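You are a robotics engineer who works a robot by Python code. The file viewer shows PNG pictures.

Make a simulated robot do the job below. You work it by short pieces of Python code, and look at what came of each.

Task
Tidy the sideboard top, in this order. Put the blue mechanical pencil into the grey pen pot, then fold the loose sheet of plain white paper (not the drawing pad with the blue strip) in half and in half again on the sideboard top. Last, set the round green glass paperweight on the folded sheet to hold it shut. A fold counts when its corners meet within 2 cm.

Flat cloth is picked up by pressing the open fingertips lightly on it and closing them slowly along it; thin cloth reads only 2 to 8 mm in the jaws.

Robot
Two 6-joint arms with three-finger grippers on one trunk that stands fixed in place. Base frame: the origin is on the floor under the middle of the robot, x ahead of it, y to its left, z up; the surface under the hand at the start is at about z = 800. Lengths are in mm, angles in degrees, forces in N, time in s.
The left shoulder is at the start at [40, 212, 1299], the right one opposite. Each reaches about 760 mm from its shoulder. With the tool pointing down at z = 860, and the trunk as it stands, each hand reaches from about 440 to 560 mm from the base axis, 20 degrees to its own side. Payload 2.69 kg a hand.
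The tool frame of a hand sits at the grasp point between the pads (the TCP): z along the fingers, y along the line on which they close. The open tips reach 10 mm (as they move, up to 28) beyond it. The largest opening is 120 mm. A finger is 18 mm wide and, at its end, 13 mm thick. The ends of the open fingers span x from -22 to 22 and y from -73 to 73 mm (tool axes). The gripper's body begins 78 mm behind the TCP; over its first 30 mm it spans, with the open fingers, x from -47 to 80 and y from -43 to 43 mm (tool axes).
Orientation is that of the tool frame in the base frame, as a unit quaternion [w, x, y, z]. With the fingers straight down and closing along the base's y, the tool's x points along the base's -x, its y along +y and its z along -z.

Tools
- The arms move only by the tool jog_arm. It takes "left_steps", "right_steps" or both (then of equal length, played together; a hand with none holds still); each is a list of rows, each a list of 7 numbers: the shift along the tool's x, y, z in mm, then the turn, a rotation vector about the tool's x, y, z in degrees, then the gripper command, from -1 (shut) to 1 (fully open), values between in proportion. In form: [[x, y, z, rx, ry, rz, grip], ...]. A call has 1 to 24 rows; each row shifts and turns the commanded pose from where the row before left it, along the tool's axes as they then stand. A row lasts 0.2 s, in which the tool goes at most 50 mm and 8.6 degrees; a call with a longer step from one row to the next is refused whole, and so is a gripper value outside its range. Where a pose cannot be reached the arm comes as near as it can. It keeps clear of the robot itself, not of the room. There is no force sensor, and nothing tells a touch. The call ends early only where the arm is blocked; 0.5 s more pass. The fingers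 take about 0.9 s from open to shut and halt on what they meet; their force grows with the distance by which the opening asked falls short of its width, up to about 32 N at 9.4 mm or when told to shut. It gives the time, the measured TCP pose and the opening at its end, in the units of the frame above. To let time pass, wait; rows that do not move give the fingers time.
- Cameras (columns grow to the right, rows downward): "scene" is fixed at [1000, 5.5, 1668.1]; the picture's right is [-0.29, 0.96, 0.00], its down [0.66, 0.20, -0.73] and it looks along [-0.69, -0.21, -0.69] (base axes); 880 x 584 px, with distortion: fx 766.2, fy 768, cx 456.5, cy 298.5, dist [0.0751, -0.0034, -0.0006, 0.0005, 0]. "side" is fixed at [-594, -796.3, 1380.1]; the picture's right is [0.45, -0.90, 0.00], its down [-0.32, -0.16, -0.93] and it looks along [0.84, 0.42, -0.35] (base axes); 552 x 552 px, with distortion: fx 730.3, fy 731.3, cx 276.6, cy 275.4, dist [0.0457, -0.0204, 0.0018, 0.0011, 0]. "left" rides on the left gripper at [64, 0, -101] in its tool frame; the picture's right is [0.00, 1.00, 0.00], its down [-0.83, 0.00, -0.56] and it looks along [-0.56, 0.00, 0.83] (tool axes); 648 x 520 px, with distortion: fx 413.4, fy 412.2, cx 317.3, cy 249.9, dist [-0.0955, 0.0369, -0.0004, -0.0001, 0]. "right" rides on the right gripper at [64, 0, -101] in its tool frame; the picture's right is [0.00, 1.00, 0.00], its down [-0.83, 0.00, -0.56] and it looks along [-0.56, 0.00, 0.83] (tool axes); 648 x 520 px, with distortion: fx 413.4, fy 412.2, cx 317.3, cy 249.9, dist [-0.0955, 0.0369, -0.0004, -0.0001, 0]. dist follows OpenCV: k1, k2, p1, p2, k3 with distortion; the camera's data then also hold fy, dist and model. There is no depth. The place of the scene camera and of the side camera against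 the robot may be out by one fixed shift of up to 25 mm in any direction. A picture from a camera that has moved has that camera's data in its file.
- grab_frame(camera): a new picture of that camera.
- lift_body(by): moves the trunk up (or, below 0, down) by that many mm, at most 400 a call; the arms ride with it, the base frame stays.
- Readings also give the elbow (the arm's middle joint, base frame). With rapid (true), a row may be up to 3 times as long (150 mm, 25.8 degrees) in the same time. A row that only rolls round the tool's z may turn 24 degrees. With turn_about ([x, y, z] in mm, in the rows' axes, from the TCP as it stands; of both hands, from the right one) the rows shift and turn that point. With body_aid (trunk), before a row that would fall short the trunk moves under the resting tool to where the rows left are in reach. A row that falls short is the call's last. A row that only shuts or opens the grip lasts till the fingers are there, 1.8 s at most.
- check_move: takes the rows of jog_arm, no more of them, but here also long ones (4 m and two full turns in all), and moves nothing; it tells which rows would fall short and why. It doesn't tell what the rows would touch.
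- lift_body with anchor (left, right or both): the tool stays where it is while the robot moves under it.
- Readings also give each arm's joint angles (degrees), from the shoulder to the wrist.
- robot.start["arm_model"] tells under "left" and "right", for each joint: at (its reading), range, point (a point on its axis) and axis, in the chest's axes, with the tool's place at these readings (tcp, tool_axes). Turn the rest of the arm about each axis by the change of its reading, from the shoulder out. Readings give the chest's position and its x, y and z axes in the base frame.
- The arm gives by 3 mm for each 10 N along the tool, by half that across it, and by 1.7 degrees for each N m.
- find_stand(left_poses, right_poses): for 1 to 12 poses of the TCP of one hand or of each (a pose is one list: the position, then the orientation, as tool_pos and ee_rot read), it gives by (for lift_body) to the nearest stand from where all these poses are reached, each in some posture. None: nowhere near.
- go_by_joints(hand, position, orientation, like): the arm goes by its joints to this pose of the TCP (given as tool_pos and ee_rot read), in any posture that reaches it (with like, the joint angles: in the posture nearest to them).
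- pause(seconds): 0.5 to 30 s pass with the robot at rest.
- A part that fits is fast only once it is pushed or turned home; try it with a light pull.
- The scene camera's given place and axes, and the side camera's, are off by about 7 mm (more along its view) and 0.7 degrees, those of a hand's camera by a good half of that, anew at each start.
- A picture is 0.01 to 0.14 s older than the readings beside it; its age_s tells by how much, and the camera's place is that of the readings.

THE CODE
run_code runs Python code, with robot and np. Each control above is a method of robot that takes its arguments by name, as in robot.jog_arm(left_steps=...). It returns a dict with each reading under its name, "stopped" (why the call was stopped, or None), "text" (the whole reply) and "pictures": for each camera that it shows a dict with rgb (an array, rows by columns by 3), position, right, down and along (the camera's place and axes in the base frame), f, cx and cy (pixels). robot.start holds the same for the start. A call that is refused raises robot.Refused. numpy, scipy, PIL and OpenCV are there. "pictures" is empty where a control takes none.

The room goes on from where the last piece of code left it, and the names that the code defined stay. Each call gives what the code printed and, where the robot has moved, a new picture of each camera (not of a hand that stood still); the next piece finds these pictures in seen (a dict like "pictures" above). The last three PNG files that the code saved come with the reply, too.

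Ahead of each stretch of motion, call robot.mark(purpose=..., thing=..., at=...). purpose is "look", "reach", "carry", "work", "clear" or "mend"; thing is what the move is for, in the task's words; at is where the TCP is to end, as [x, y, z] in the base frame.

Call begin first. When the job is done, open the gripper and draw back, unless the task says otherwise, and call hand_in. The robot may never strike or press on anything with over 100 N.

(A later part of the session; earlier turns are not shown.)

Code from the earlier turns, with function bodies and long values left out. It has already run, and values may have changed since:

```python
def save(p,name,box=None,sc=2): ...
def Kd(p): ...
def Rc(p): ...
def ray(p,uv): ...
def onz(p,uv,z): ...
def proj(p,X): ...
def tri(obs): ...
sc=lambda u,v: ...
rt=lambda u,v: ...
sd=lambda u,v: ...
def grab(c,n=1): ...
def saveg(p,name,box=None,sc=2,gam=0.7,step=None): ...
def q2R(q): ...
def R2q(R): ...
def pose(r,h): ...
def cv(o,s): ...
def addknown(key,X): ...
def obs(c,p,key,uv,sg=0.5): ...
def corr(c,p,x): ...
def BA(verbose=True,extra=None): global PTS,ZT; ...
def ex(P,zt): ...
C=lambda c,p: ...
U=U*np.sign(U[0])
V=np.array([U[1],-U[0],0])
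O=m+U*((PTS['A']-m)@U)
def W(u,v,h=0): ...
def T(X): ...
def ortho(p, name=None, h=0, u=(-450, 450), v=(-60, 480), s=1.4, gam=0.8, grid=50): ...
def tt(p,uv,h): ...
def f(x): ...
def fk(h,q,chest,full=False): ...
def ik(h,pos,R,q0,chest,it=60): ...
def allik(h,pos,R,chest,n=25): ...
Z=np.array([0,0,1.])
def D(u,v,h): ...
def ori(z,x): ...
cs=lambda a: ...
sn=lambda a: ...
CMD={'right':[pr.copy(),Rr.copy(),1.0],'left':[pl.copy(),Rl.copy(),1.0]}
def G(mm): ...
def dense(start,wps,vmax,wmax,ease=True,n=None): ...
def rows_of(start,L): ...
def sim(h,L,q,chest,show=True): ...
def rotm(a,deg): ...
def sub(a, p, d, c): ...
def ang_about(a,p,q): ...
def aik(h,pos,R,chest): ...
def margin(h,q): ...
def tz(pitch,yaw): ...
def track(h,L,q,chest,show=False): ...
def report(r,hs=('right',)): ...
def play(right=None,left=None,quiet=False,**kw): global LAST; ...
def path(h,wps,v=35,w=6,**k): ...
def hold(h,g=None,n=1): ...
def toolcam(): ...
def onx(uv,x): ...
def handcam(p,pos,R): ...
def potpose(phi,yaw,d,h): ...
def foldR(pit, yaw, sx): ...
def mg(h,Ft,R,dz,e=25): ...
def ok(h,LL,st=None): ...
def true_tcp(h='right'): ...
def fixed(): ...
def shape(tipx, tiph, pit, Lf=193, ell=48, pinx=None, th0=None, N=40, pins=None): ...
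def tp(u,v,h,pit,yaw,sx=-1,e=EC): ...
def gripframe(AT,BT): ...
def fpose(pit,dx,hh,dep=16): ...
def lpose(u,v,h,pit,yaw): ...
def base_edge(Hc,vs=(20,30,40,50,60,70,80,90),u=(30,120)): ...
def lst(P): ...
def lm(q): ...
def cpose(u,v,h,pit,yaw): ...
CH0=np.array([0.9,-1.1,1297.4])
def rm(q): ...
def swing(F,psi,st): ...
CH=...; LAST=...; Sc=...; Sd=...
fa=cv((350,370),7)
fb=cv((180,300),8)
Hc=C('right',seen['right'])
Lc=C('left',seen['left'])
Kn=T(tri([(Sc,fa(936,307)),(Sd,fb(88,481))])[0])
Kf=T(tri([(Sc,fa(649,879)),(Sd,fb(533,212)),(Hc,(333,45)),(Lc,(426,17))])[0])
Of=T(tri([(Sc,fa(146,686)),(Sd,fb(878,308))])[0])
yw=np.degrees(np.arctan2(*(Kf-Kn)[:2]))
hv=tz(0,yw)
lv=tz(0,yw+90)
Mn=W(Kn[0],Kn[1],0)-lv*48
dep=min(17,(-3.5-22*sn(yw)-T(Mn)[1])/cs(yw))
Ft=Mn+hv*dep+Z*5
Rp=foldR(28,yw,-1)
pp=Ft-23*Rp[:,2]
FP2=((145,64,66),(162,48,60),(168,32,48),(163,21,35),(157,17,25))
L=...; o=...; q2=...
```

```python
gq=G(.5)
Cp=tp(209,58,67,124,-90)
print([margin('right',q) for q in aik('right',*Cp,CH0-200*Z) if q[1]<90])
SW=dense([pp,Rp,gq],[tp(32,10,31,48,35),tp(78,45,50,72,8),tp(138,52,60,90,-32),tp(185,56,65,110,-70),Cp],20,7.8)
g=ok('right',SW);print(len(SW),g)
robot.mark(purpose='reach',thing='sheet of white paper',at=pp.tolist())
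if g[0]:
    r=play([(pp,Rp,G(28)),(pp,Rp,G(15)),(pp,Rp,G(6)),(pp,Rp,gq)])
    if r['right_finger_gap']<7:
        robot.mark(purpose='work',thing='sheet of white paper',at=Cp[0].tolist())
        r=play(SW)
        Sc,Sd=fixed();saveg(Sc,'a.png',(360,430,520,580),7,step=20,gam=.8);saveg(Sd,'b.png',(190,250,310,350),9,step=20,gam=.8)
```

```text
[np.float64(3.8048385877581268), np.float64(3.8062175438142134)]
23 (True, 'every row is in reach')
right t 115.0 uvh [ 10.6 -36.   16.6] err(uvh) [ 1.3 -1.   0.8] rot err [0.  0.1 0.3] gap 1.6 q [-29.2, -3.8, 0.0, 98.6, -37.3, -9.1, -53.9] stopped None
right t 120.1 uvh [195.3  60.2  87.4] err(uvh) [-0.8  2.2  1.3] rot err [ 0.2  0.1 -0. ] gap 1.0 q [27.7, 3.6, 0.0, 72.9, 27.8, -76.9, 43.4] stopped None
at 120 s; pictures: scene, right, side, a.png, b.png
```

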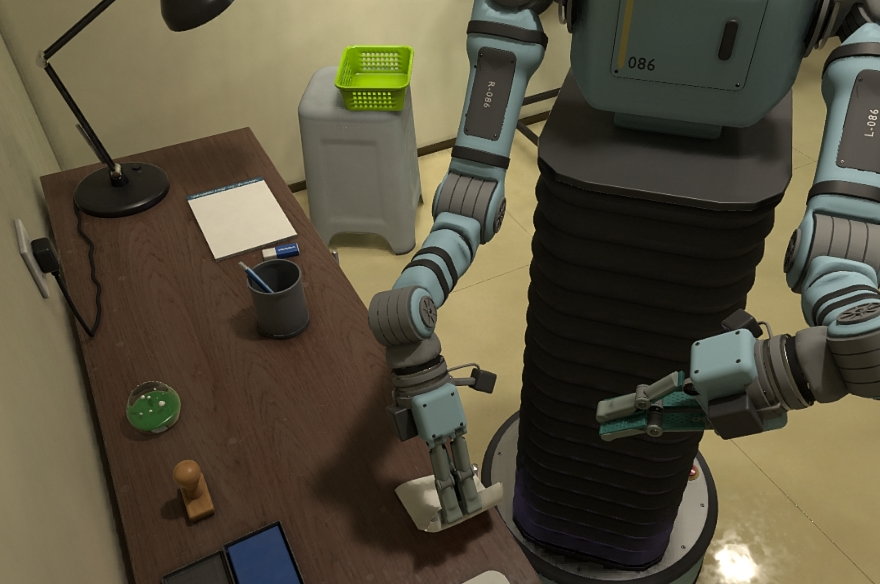

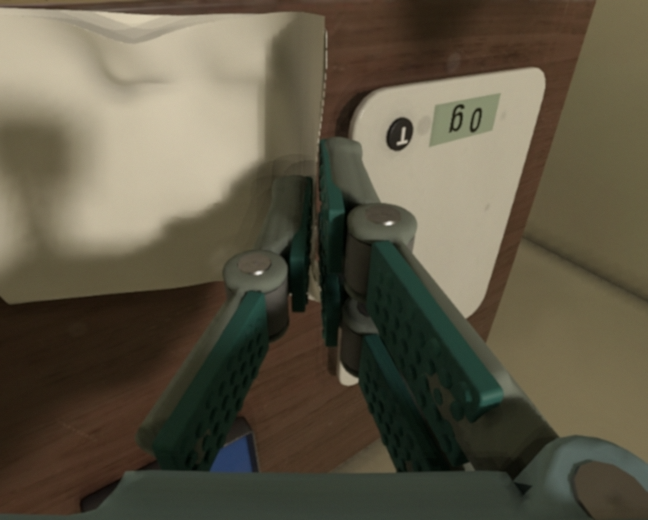

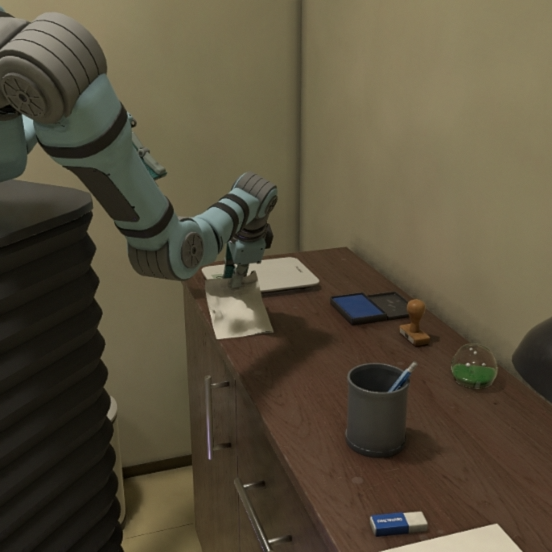

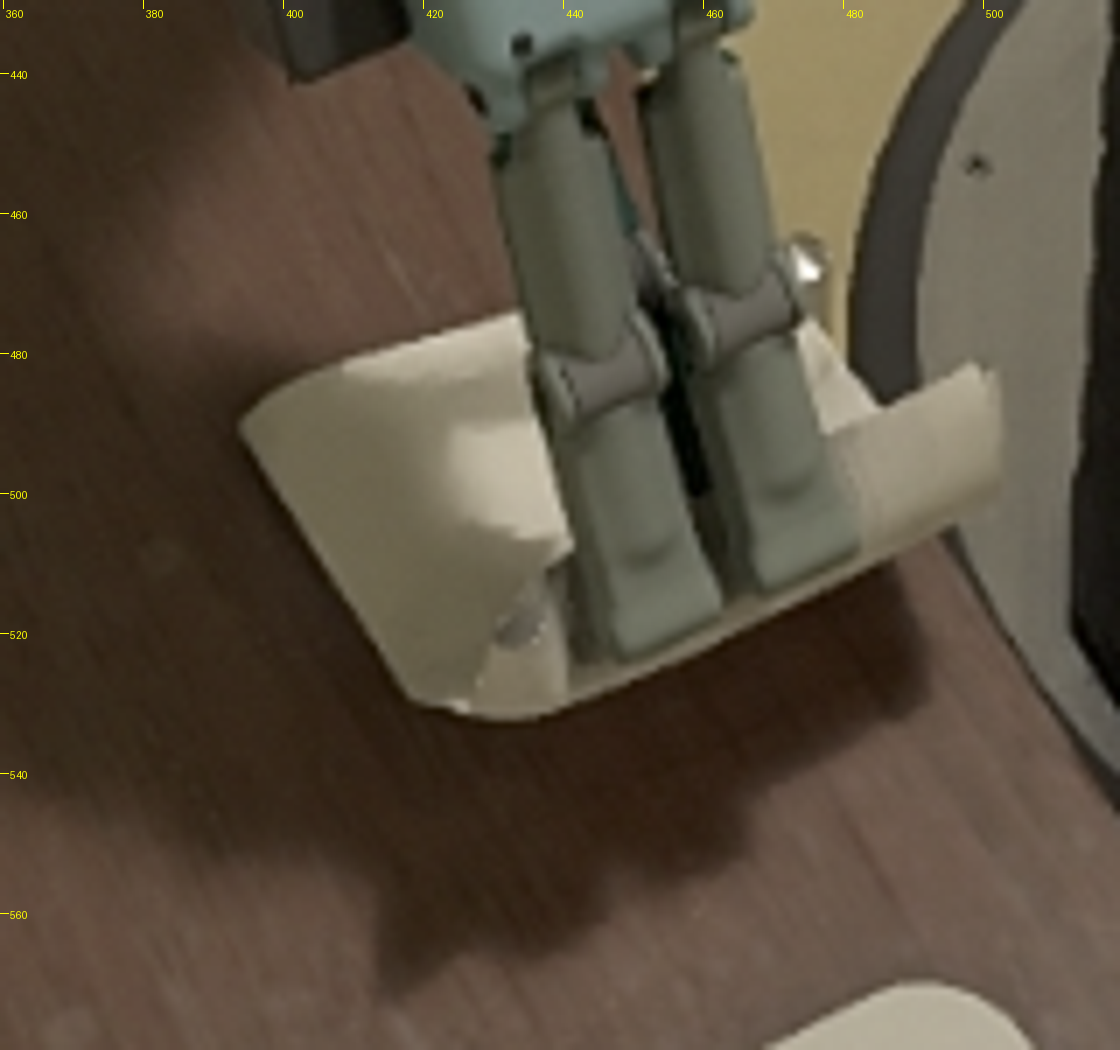

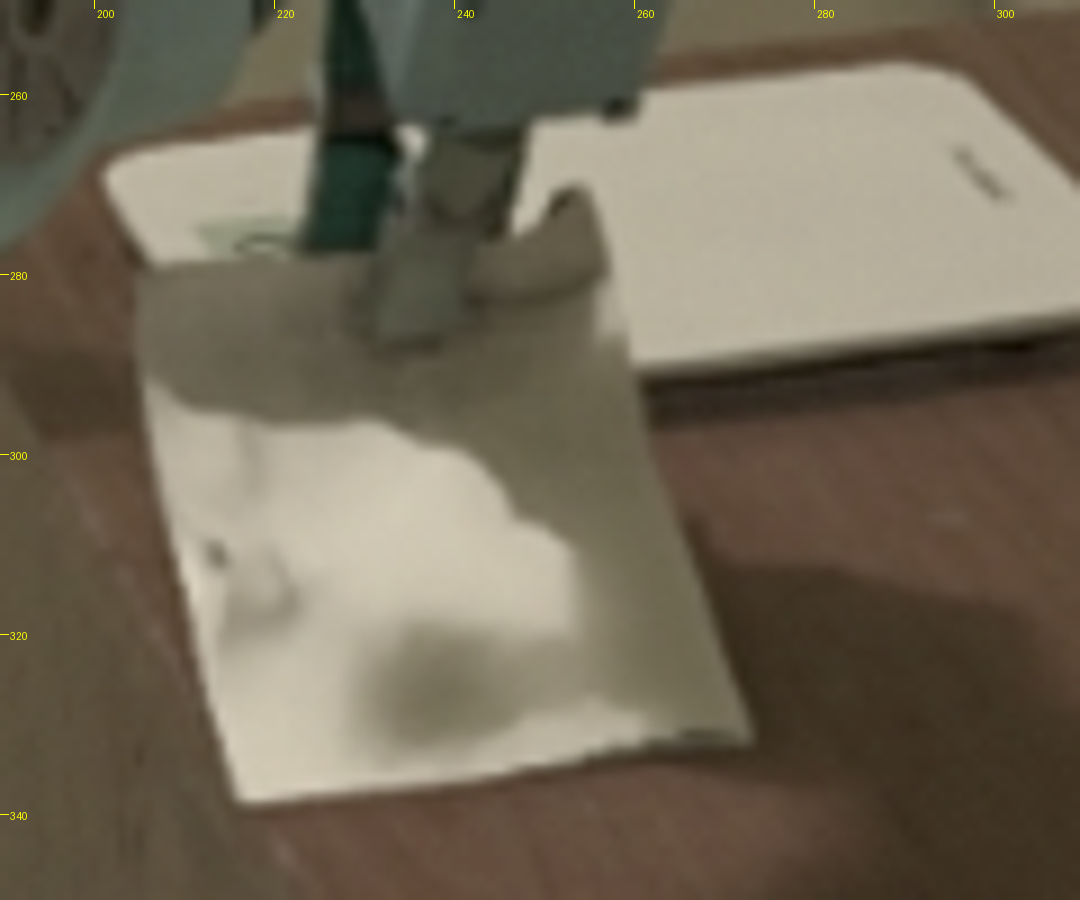

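```python
fa=cv((360,430),7);fb=cv((190,250),9);Hc=C('right',seen['right'])
for k,o in {'Kfree':[(Sc,fa(238,428)),(Sd,fb(755,745)),(Hc,(11,303))],'Kheld':[(Sc,fa(573,545)),(Sd,fb(580,187))],'Oheld':[(Sc,fa(980,364)),(Sd,fb(143,265))]}.items():
    X,e=tri(o);print(k,T(X),e)
print('Ofree',tt(Sd,fb(238,803),2.5))
Hc2=C('right',grab('right'));saveg(Hc2,'a.png',(0,0,420,340),3,step=20,gam=.8)
Lc=C('left',grab('left'));saveg(Lc,'c.png',(280,0,560,200),4,step=20,gam=.8)
Sc2=C('scene',grab('scene'));saveg(Sc2,'b.png',(385,460,515,545),9,step=20,gam=.7)
```

```text
Kfree [105.  103.    0.3] [0.6, 0.6, 0.3]
Kheld [203.8  89.2  87.3] [6.7, 6.7]
Oheld [203.4   2.8  80.2] [1.1, 1.1]
Ofree [108.1  -4.1   2.5]
at 124 s; pictures: a.png, c.png, b.png
```

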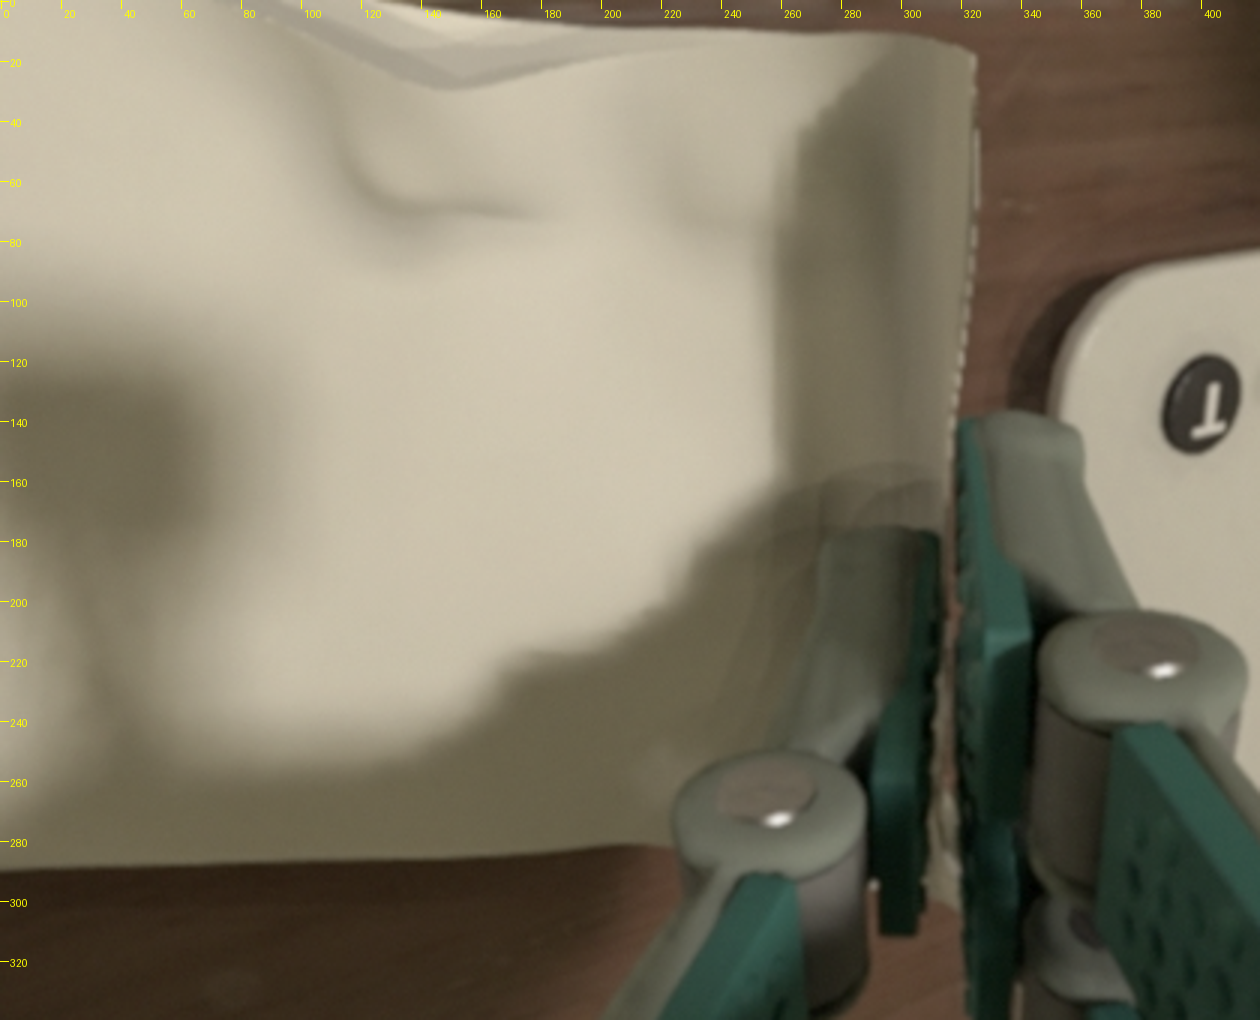

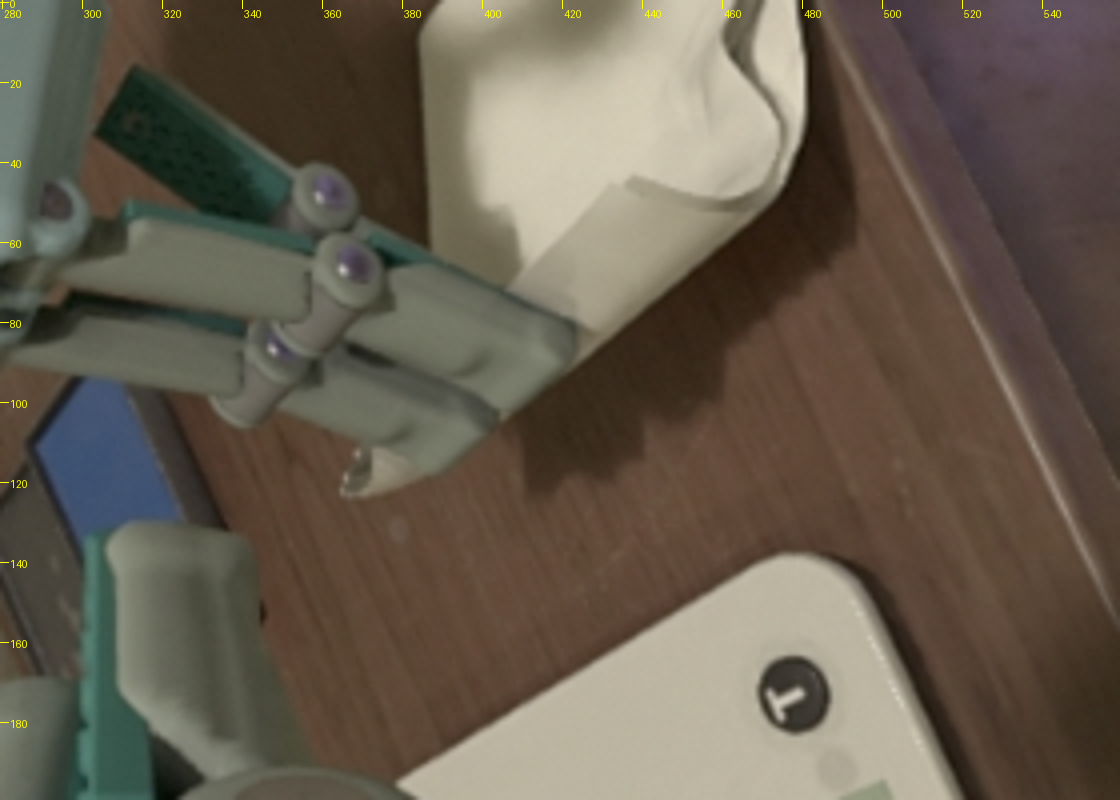

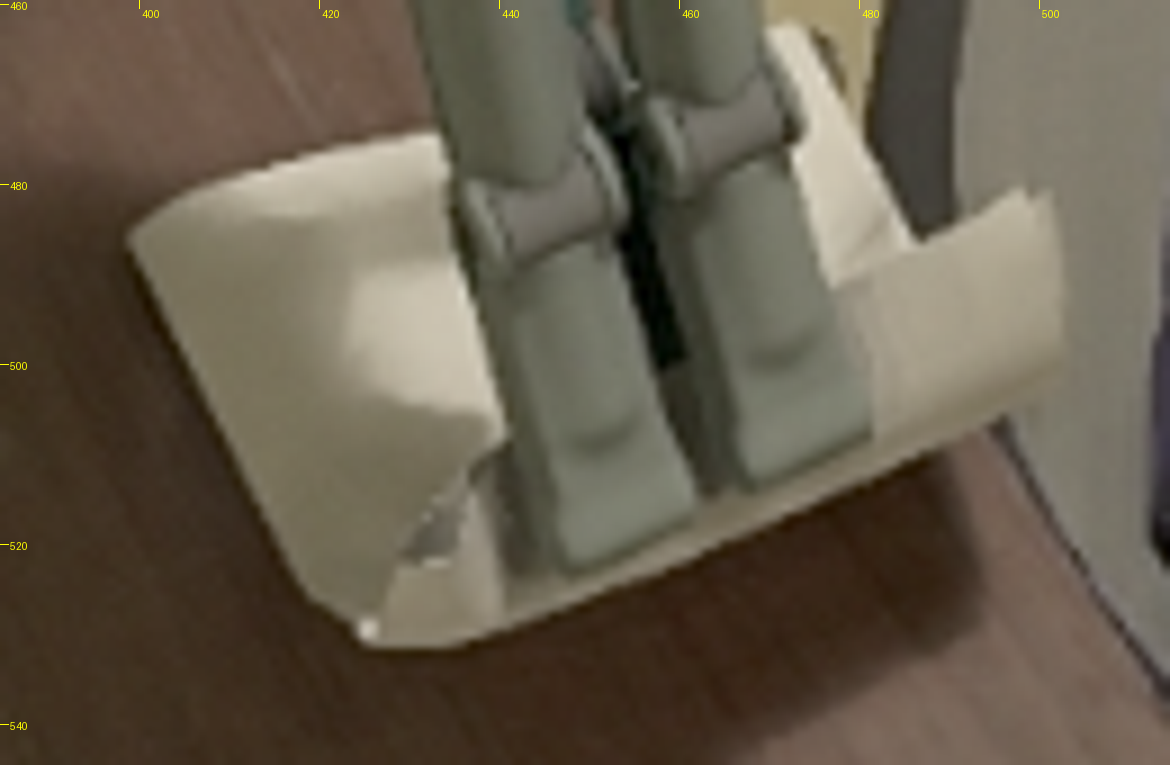

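```python
def hand_over(S,psi,slope,lp,dep=36,off=13):
    a=tz(slope,psi);n=tz(0,psi-90)          # a: along the crease, downhill; n: across the sheet, away from the crease
    S3=W(S[0],S[1],74*sn(slope)+2)
    Rr_=foldR(slope,psi,-1);tipr=S3-57*a+48*n
    zl=n*cs(lp)-np.cross(a,n)*np.sign(np.cross(a,n)[2])*sn(lp);Rl_=ori(zl,-a);tipl=S3-off*a+dep*zl
    return (tipr-23*Rr_[:,2],Rr_),(tipl-23*zl,Rl_)
best=[]
for dz in (-160,-200,-240):
  ch=CH0+Z*dz
  for psi in (50,55,60,65):
    for S in ((190,10),(200,10),(200,25),(210,10),(210,25),(210,-5),(195,-5)):
      for lp in (5,15):
        Pr,Pl=hand_over(S,psi,40,lp)
        a=[q for q in aik('right',*Pr,ch) if q[5]<0 and q[1]<90];b=[q for q in aik('left',*Pl,ch) if q[5]<0]
        b2=[q for q in aik('left',Pl[0]-45*Pl[1][:,2],Pl[1],ch) if q[5]<0]
        if a and b and b2: best.append((round(min(rm(a[0])/2,lm(b[0]),lm(b2[0])),1),dz,psi,S,lp,np.round(a[0]).tolist(),np.round(b[0]).tolist()))
best.sort(key=lambda x:-x[0])
for b in best[:8]: print(b)
_,dzH,psiH,SH,lpH=best[0][:5]
Pr,Pl=hand_over(SH,psiH,40,lpH);e=T(Pr[0]+23*Pr[1][:,2]);print(e)
for vv in (55,70,85):
    L=path('right',[tp(195,60,80,104,-68),tp(165,vv,86,84,-25),tp(140,vv-5,86,62,20),Pr],v=22,w=8.2)
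    q2,o=track('right',L,LAST['right_joint angles'],CH);g=ok('right',L[:24]);print(len(L),o[:,7].min(),g[1][:140])
    if g[0]: break
if g[0]:
    robot.mark(purpose='mend',thing='sheet of white paper',at=Pr[0].tolist())
    r=play(L)
```

```text
(np.float64(2.2), -160, 60, (210, 25), 15, [15.0, 3.0, 0.0, 130.0, 14.0, -95.0, -97.0], [44.0, -15.0, 0.0, 38.0, 70.0, -72.0, 37.0])
(np.float64(2.1), -200, 55, (210, 25), 15, [21.0, -4.0, 0.0, 135.0, 4.0, -106.0, -97.0], [48.0, -15.0, 0.0, 40.0, 69.0, -79.0, 42.0])
(np.float64(1.8), -200, 55, (200, 25), 15, [20.0, -1.0, 0.0, 136.0, 7.0, -107.0, -95.0], [46.0, -16.0, 0.0, 44.0, 67.0, -79.0, 44.0])
(np.float64(1.6), -160, 55, (200, 25), 15, [13.0, -1.0, 0.0, 133.0, 7.0, -96.0, -96.0], [51.0, -15.0, 0.0, 25.0, 72.0, -74.0, 30.0])
(np.float64(1.5), -160, 55, (210, 25), 5, [14.0, -4.0, 0.0, 132.0, 5.0, -96.0, -98.0], [45.0, -14.0, 0.0, 30.0, 81.0, -71.0, 26.0])
(np.float64(1.2), -160, 55, (200, 25), 5, [13.0, -1.0, 0.0, 133.0, 7.0, -96.0, -96.0], [42.0, -15.0, 0.0, 35.0, 79.0, -70.0, 29.0])
(np.float64(0.9), -160, 60, (210, 10), 15, [13.0, -1.0, 0.0, 132.0, 11.0, -97.0, -99.0], [39.0, -14.0, 0.0, 47.0, 68.0, -75.0, 41.0])
(np.float64(0.7), -200, 55, (200, 10), 15, [19.0, -6.0, 0.0, 139.0, 3.0, -108.0, -99.0], [42.0, -15.0, 0.0, 52.0, 66.0, -82.0, 47.0])
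[148.2  44.7  86.2]
23 7.7229235480693035 right hand would fall short: row 14, 15, 16, 17, 18, 19, 20, 21, 22, 23 (row 14: the arm would meet the robot's body; short by 4.0 mm and 5.
23 10.328488357470917 right hand would fall short: row 16, 17, 18, 19, 20, 21, 22, 23 (row 16: the arm would meet the robot's body; short by 4.0 mm and 8.0 degree
23 12.70585937194275 every row is in reach
right t 131.7 uvh [133.7  34.9 102. ] err(uvh) [ 0.8 -1.   1. ] rot err [-0.   0.   0.1] gap 1.0 q [-0.4, 2.0, 0.0, 106.1, 15.2, -57.3, -106.7] stopped None
at 132 s; pictures: scene, right, side
```

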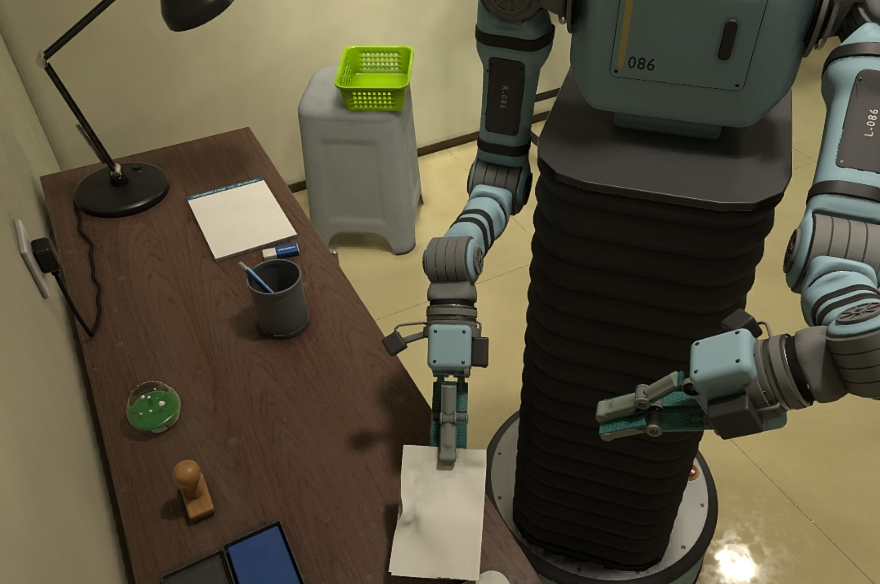

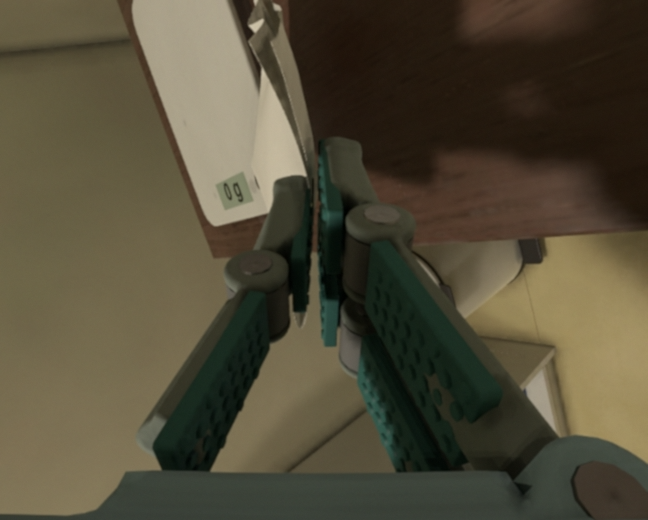

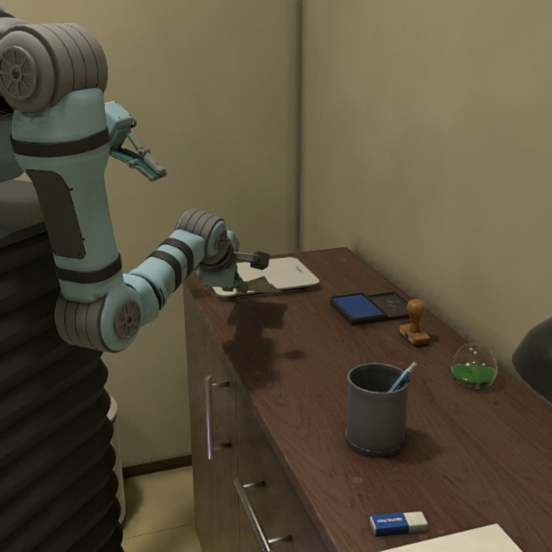

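```python
Sc,Sd=fixed();Lc=C('left',grab('left'));Hc=C('right',grab('right'))
saveg(Sc,'a.png',(375,430,525,584),7,step=20,gam=.8);saveg(Lc,'b.png',(330,0,590,230),4.5,step=20,gam=.8);saveg(Hc,'c.png',(200,0,380,340),3.3,step=20,gam=.8)
```

```text
at 134 s; pictures: a.png, b.png, c.png
```

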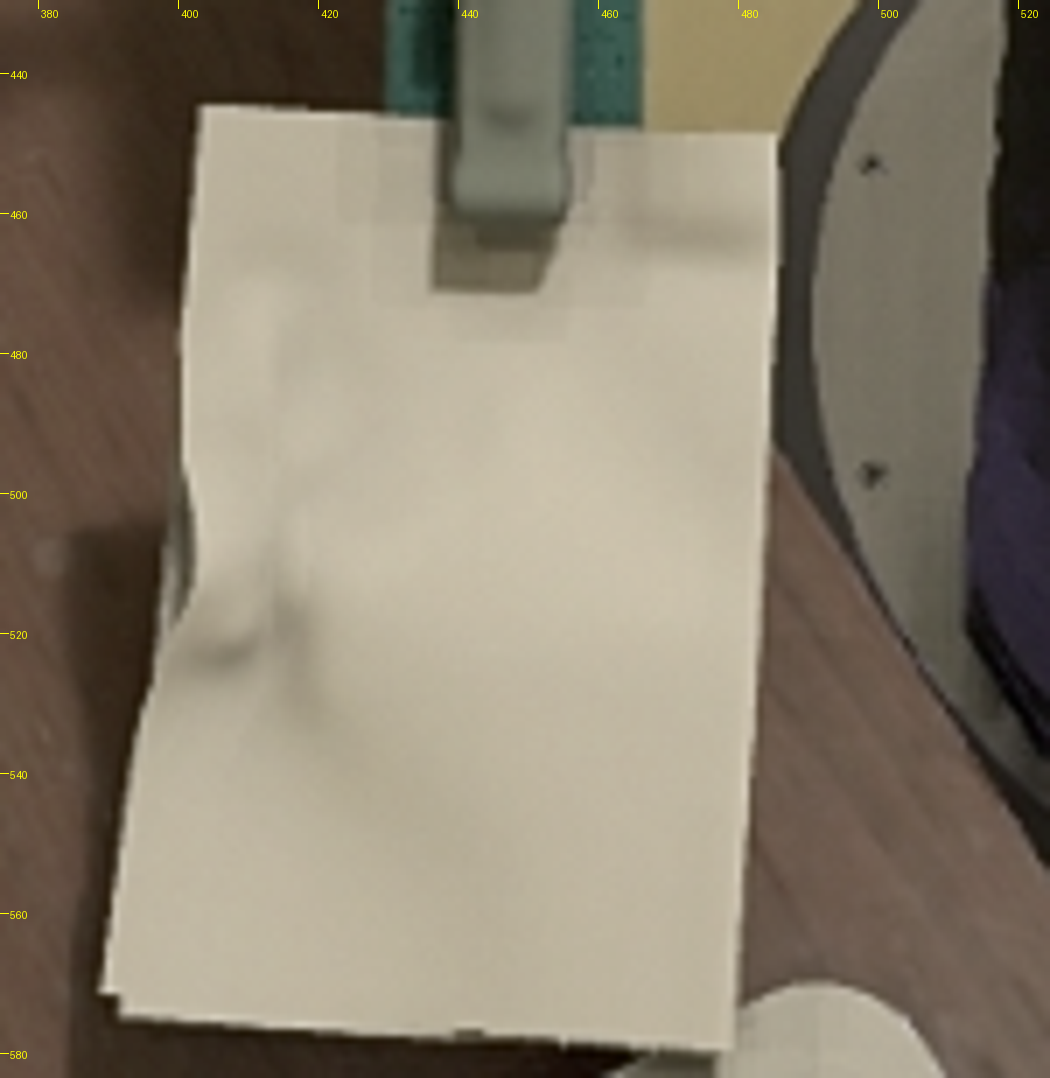

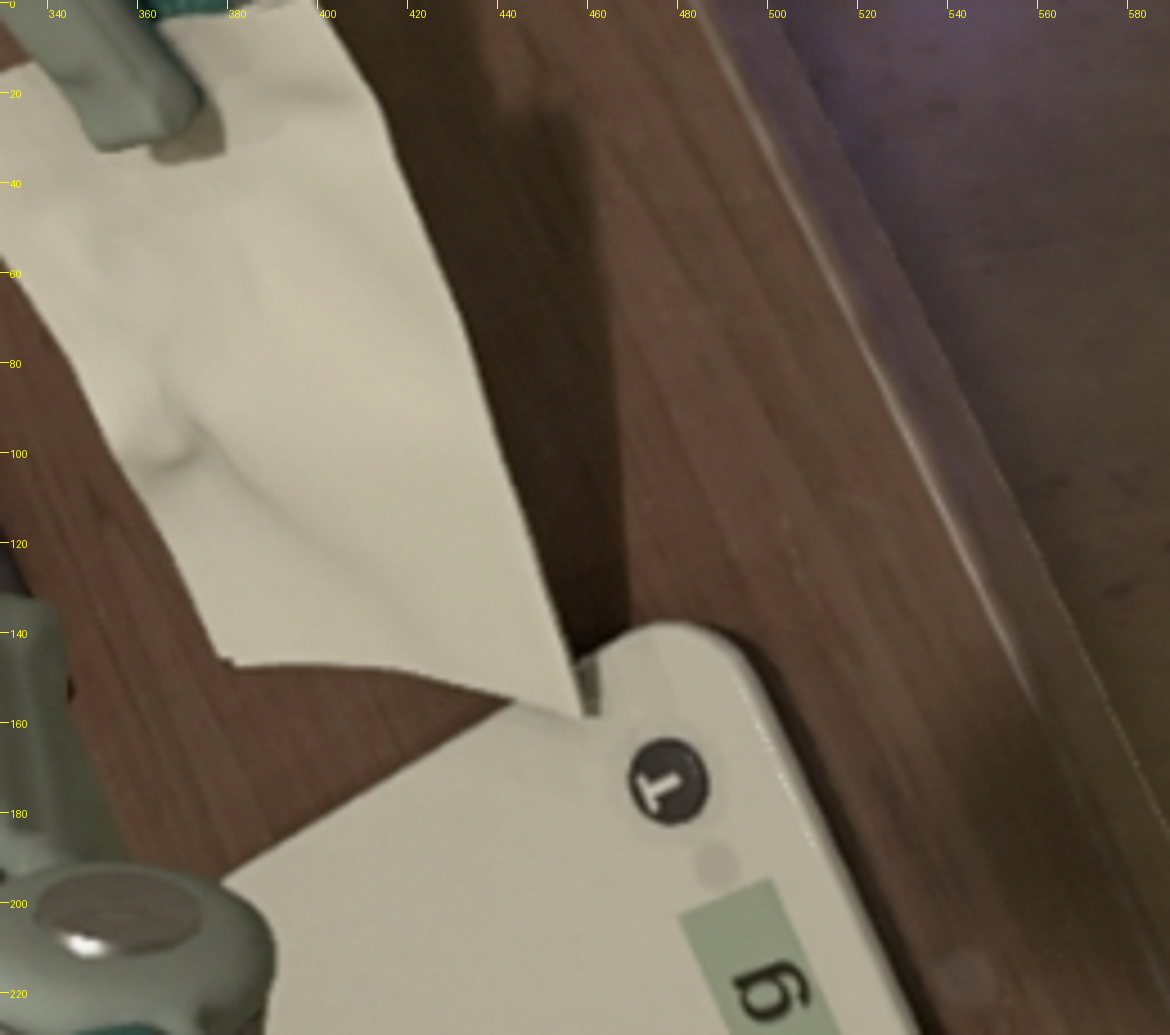

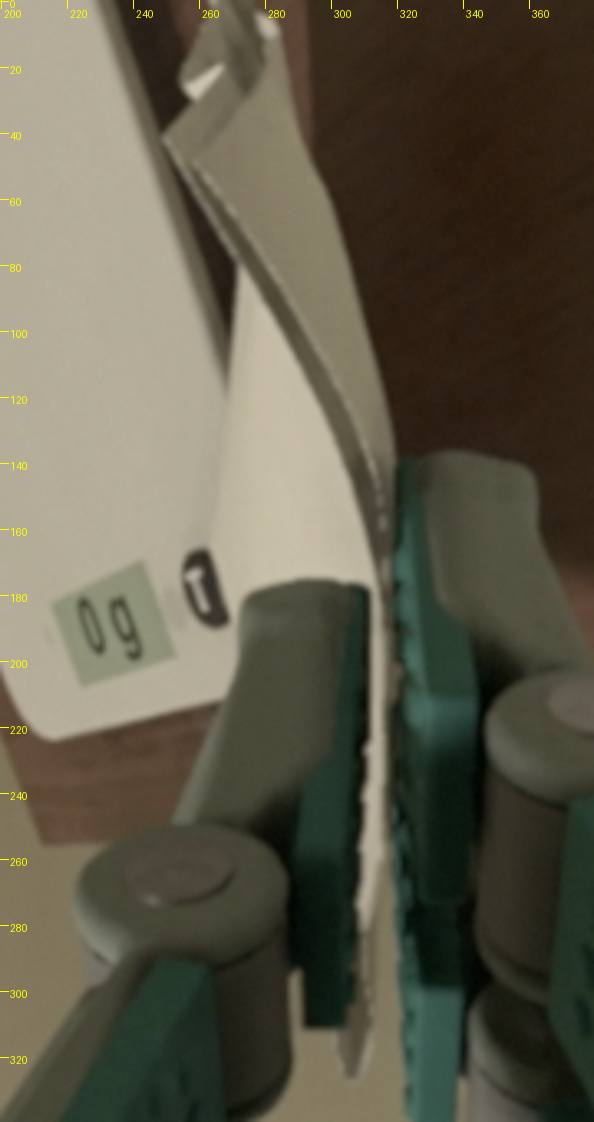

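```python
fa=cv((375,430),7);fb=cv((330,0),4.5);fc=cv((200,0),3.3);K={}
for k,o in {'Kh':[(Sc,fa(778,132)),(Hc,fc(352,1078))],'Kf':[(Sc,fa(735,1052)),(Lc,fb(584,720))],'Of':[(Sc,fa(120,1019)),(Lc,fb(235,666))],'Oh':[(Sc,fa(200,104)),(Hc,fc(162,140))]}.items():
    X,e=tri(o);K[k]=X;print(k,T(X),e)
a=K['Kf']-K['Kh'];print(np.linalg.norm(a));a/=np.linalg.norm(a);print('slope',np.degrees(np.arcsin(-a[2])),'heading',np.degrees(np.arctan2(a@U,a@V)),'mid',T((K['Kf']+K['Kh'])/2))
n=(K['Of']+K['Oh']-K['Kf']-K['Kh'])/2;print(np.linalg.norm(n),T(O+n))
X,e=tri([(Sc,(492,570.3)),(Lc,(479,138))]);print('scale corner',T(X),e)
```

```text
Kh [163.2  -0.3  95.7] [1.0, 1.0]
Kf [274.2  69.9  25.2] [0.2, 0.2]
Of [221.2 156.4  24.3] [0.3, 0.3]
Oh [120.   87.7 107.6] [2.5, 2.5]
149.09702586314592
slope 28.243595062033627 heading 57.688122128332736 mid [218.7  34.8  60.5]
99.78852145963691 [-48.1  87.2   5.5]
scale corner [265.6  48.9  15.2] [0.5, 0.5]
at 134 s; pictures: none, as the robot has not moved
```

```python
HP=np.array([(x,y,z) for x in (-47,47) for y in (-43,43) for z in (-78,-110,-160)]+[(x,y,z) for x in (80,100) for y in (-22,22) for z in (-85,-135)]
  +[(x,y,z) for x in (-23,23) for y,z in ((14,23),(19,-22),(30,-48),(43,-72))]+[(x,-y,z) for x in (-10,10) for y,z in ((14,23),(19,-22),(30,-48),(43,-72))],float)
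def clear(p,R,extra=0):
    Q=HP.copy();Q[:,1]+=np.sign(Q[:,1])*extra*(Q[:,2]>-60)
    X=T(p+Q@R.T);d=np.where(X[:,1]>0,X[:,2],np.hypot(X[:,1],np.maximum(X[:,2],0)))
    ds=np.where((X[:,0]>255)&(X[:,1]>28),X[:,2]-22,99);return min(d.min(),ds.min())
def brake(Sx,rho,pit,yaw,dep=36,off=13):
    # Sx: the bend's place on the stiff edge; the gripped half rises by rho on the right and turns over to the left
    R0=foldR(pit,yaw,-1);z=R0[:,2];x=R0[:,0]*cs(rho)-R0[:,1]*sn(rho);R=ori(z,x)
    return (Sx+(off-4)*x+dep*z-23*z,R)
S3=(K['Kf']+K['Kh'])/2
def lgrip(lp,dep=36):
    nn=n-a*(n@a);nn/=np.linalg.norm(nn);up=np.cross(a,nn);up*=np.sign(up[2]);z=nn*cs(lp)-up*sn(lp);R=ori(z,-a)
    return (S3-13*a+(dep-23)*z,R)
for dz in (-160,-180,-200,-220):
    ch=CH0+Z*dz;print(dz,'right',[(np.round(q).tolist(),round(rm(q),1)) for q in aik('right',*CMD['right'][:2],ch) if q[5]<0 and q[1]<90])
    for lp in (5,10):
        Pl=lgrip(lp);print('   grip',lp,[(np.round(q).tolist(),round(lm(q),1)) for P in (Pl,(Pl[0]-50*Pl[1][:,2],Pl[1])) for q in aik('left',*P,ch) if q[5]<0],round(clear(*Pl,15)))
    for yaw in (-36,-42):
        print('   roll',yaw,[([(np.round(q[[0,1,3,6]]).tolist(),round(lm(q),1)) for q in aik('left',*brake(W(190,8,32),rho,18,yaw),ch) if q[5]<0]) for rho in (30,160,170)])
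print([round(clear(*brake(W(190,8,32),rho,18,-40))) for rho in range(20,181,10)])
```

```text
-160 right [([15.0, 3.0, 0.0, 130.0, 14.0, -95.0, -97.0], np.float64(10.1))]
   grip 5 [([42.0, -15.0, 0.0, 35.0, 84.0, -66.0, 15.0], np.float64(1.3)), ([34.0, -10.0, 0.0, 50.0, 83.0, -71.0, 23.0], np.float64(3.7))] 16
   grip 10 [([43.0, -15.0, 0.0, 36.0, 78.0, -68.0, 20.0], np.float64(2.0)), ([36.0, -10.0, 0.0, 51.0, 78.0, -74.0, 28.0], np.float64(4.5))] 20
   roll -36 [[([32.0, -18.0, 58.0, 38.0], np.float64(-5.1))], [([37.0, -17.0, 50.0, 165.0], np.float64(-2.3))], []]
   roll -42 [[([38.0, -16.0, 48.0, 32.0], np.float64(-1.6))], [([45.0, -15.0, 36.0, 157.0], np.float64(1.8))], [([45.0, -15.0, 36.0, 167.0], np.float64(2.1))]]
-180 right [([18.0, 3.0, 0.0, 131.0, 14.0, -100.0, -96.0], np.float64(10.8))]
   grip 5 [([39.0, -15.0, 0.0, 44.0, 80.0, -67.0, 22.0], np.float64(-0.2)), ([33.0, -10.0, 0.0, 57.0, 81.0, -72.0, 29.0], np.float64(3.0))] 16
   grip 10 [([41.0, -15.0, 0.0, 44.0, 75.0, -69.0, 27.0], np.float64(0.6)), ([36.0, -10.0, 0.0, 57.0, 76.0, -75.0, 33.0], np.float64(3.9))] 20
   roll -36 [[([32.0, -19.0, 63.0, 42.0], np.float64(-5.9))], [([36.0, -17.0, 56.0, 169.0], np.float64(-3.1))], []]
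   roll -42 [[([38.0, -17.0, 54.0, 37.0], np.float64(-2.5))], [([43.0, -16.0, 44.0, 163.0], np.float64(0.6))], []]
-200 right [([22.0, 3.0, 0.0, 133.0, 15.0, -105.0, -94.0], np.float64(10.3))]
   grip 5 [([38.0, -16.0, 0.0, 51.0, 77.0, -68.0, 28.0], np.float64(-1.2)), ([33.0, -11.0, 0.0, 62.0, 79.0, -73.0, 34.0], np.float64(2.5))] 16
   grip 10 [([40.0, -16.0, 0.0, 51.0, 72.0, -70.0, 32.0], np.float64(-0.3)), ([36.0, -10.0, 0.0, 62.0, 74.0, -76.0, 38.0], np.float64(3.5))] 20
   roll -36 [[([32.0, -19.0, 67.0, 46.0], np.float64(-6.6))], [], []]
   roll -42 [[([38.0, -18.0, 59.0, 41.0], np.float64(-3.1))], [([42.0, -16.0, 50.0, 168.0], np.float64(-0.2))], []]
-220 right [([26.0, 3.0, 0.0, 134.0, 15.0, -109.0, -93.0], np.float64(5.5))]
   grip 5 [([38.0, -16.0, 0.0, 56.0, 74.0, -69.0, 34.0], np.float64(-1.9)), ([33.0, -11.0, 0.0, 67.0, 77.0, -74.0, 39.0], np.float64(2.1))] 16
   grip 10 [([40.0, -16.0, 0.0, 56.0, 70.0, -72.0, 37.0], np.float64(-1.0)), ([36.0, -11.0, 0.0, 66.0, 73.0, -77.0, 42.0], np.float64(3.3))] 20
   roll -36 [[([33.0, -20.0, 71.0, 49.0], np.float64(-7.1))], [], []]
   roll -42 [[([38.0, -18.0, 63.0, 45.0], np.float64(-3.6))], [([42.0, -17.0, 55.0, 172.0], np.float64(-0.8))], []]
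[4, 3, 2, 2, 3, 4, 5, 8, 10, 13, 13, 12, 10, 9, 8, 8, 8]
at 134 s; pictures: none, as the robot has not moved
```

```python
ch=CH0-160*Z
for Sx,yaw in ((W(199,12,34),-44),(W(202,14,34),-46)):
    print([[(np.round(q[[0,1,3,6]]).tolist(),round(lm(q),1)) for q in aik('left',*brake(Sx,rho,18,yaw),ch) if q[5]<0] for rho in (30,100,160,172)],[round(clear(*brake(Sx,rho,18,yaw))) for rho in range(20,181,20)])
Pl=lgrip(8)
robot.mark(purpose='reach',thing='sheet of white paper',at=Pl[0].tolist())
r=robot.lift_body(by=-160,anchor='right');LAST=r;CH=ch;CMD['left'][0]=CMD['left'][0]-160*Z;report(r,('right','left'))
CMD['left'][0]=CMD['left'][0]+D(1.2,.3,-.4)
LL=path('left',[(Pl[0]-62*Pl[1][:,2]+Z*4,Pl[1],G(32)),(Pl[0]-40*Pl[1][:,2],Pl[1])],v=20,w=7)
g=ok('left',LL+[(*Pl,G(32))]);print(len(LL),g,[round(clear(p,R,16)) for p,R,_ in LL])
if g[0]:
    r=play(left=LL)
    Sc,Sd=fixed();Lc=C('left',grab('left'));saveg(Sc,'a.png',(375,430,575,584),6,step=20,gam=.8)
```

```text
[[([44.0, -15.0, 39.0, 28.0], np.float64(1.8))], [([48.0, -15.0, 32.0, 95.0], np.float64(3.5))], [([56.0, -14.0, 14.0, 146.0], np.float64(-1.1)), ([58.0, -14.0, 10.0, 144.0], np.float64(-1.9))], []] [6, 4, 5, 7, 12, 15, 12, 10, 10]
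[[([49.0, -14.0, 29.0, 23.0], np.float64(2.7))], [], [], []] [6, 4, 5, 7, 12, 15, 12, 10, 10]
right t 137.6 uvh [133.2  35.1 102. ] err(uvh) [ 0.3 -0.8  1. ] rot err [-0.3  0.2  0.2] gap 1.4 q [15.1, 3.3, 0.0, 129.7, 14.2, -95.5, -96.7] stopped None
left t 137.6 uvh [302.1 -72.1 118.5] err(uvh) [ 0.9 -0.1  0.6] rot err [-0.2  0.   0.1] gap 0.2 q [47.8, -2.2, 0.0, 69.2, 54.2, -102.6, 24.4] stopped None
10 (True, 'every row is in reach') [93, 83, 73, 63, 53, 44, 38, 34, 31, 30]
left t 140.1 uvh [223.4   5.8  68.4] err(uvh) [-0.8 -0.5  0.3] rot err [ 0.   0.1 -0. ] gap 32.0 q [36.7, -10.7, 0.0, 48.3, 79.6, -71.7, 24.5] stopped None
at 140 s; pictures: scene, left, side, a.png
```

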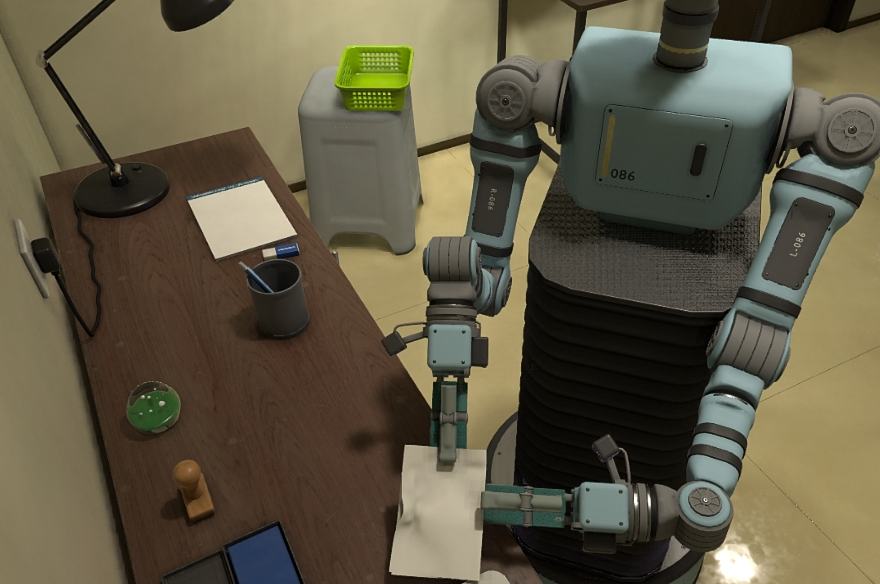

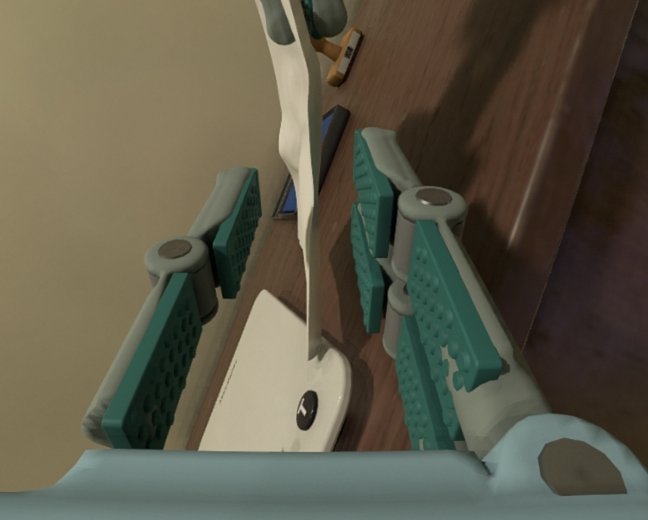

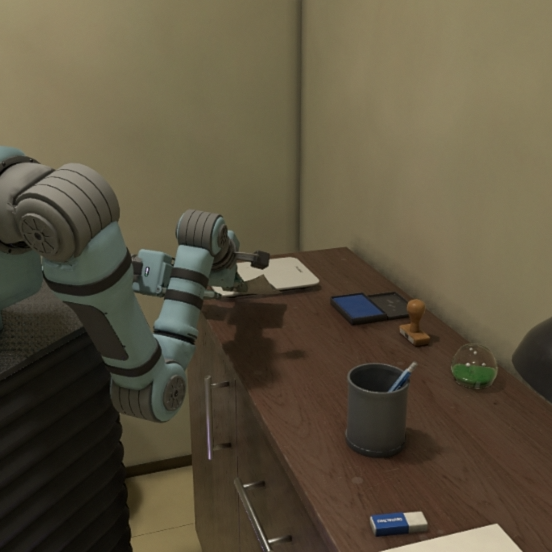

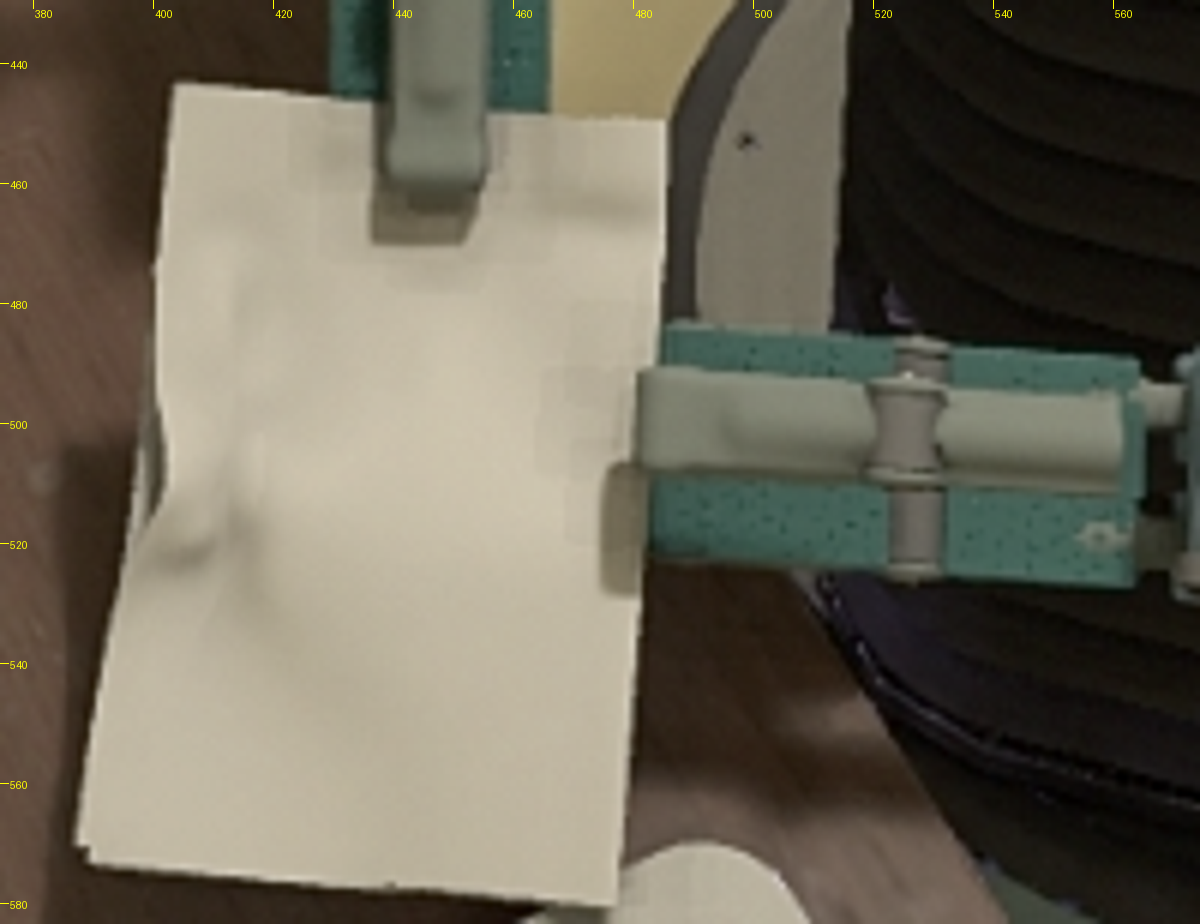

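```python
def rollpath():
    W_=[]
    for rho,(u,v,h),pit,yaw in ((32,(203,22,56),8,-38),(42,(199,13,42),15,-43),(70,(197,12,36),18,-43),(110,(194,10,33),18,-43),(145,(192,9,31),18,-42.5),(168,(191,9,30),18,-42.5)):
        W_.append(brake(W(u,v,h),rho,pit,yaw))
    return W_
RL=dense([Pl[0],Pl[1],gq],rollpath(),12,7.5)
q2,o=track('left',RL,LAST['left_joint angles'],CH);print(len(RL),q2,[round(lm(a[:7]),1) for a in o],[round(clear(p,R)) for p,R,_ in RL])
LL=path('left',[(Pl[0],Pl[1],G(28))],v=13,ease=False)
LL+=[(*Pl,G(16)),(*Pl,G(6)),(*Pl,gq)]
robot.mark(purpose='reach',thing='sheet of white paper',at=Pl[0].tolist())
r=play(left=LL)
if r['left_finger_gap']<6:
    p_,R_=CMD['right'][:2]
    L=[(p_,R_,G(10)),(p_-3*R_[:,2],R_,G(18)),(p_-14*R_[:,2],R_,G(18)),(p_-30*R_[:,2],R_,G(18)),(p_-45*R_[:,2]+D(0,4,0),R_,G(14)),(p_-55*R_[:,2]+D(0,10,0),R_,G(8))]
    g=ok('right',L);print(g)
    if g[0]:
        robot.mark(purpose='clear',thing='sheet of white paper',at=L[-1][0].tolist())
        r=play(L)
    print(ok('left',RL[:24]))
    Sc,Sd=fixed();saveg(Sc,'a.png',(375,400,575,584),6,step=20,gam=.8)
```

```text
22 [ 46.7 -15.    0.   31.6  63.9 -72.3 162.4] [np.float64(0.9), np.float64(0.3), np.float64(0.6), np.float64(1.5), np.float64(1.3), np.float64(1.2), np.float64(1.2), np.float64(1.2), np.float64(1.3), np.float64(1.5), np.float64(1.6), np.float64(1.7), np.float64(1.9), np.float64(2.0), np.float64(2.1), np.float64(2.2), np.float64(2.4), np.float64(2.4), np.float64(2.6), np.float64(2.8), np.float64(2.9), np.float64(3.0)] [23, 30, 21, 13, 10, 9, 8, 8, 8, 9, 10, 12, 14, 15, 13, 11, 10, 8, 7, 6, 6, 6]
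left t 143.4 uvh [202.3  38.8  64.9] err(uvh) [ 0.5 -0.6 -1. ] rot err [-0.1  0.   0.2] gap 2.0 q [42.8, -14.6, 0.0, 34.6, 80.7, -66.5, 17.2] stopped None
(True, 'every row is in reach')
right t 145.3 uvh [ 96.2  24.9 138. ] err(uvh) [-0.2  0.   1.6] rot err [-0.2  0.2  0. ] gap 8.5 q [17.0, 11.8, 0.0, 139.9, 22.1, -105.2, -87.2] stopped None
(True, 'every row is in reach')
at 145 s; pictures: scene, right, left, side, a.png
```

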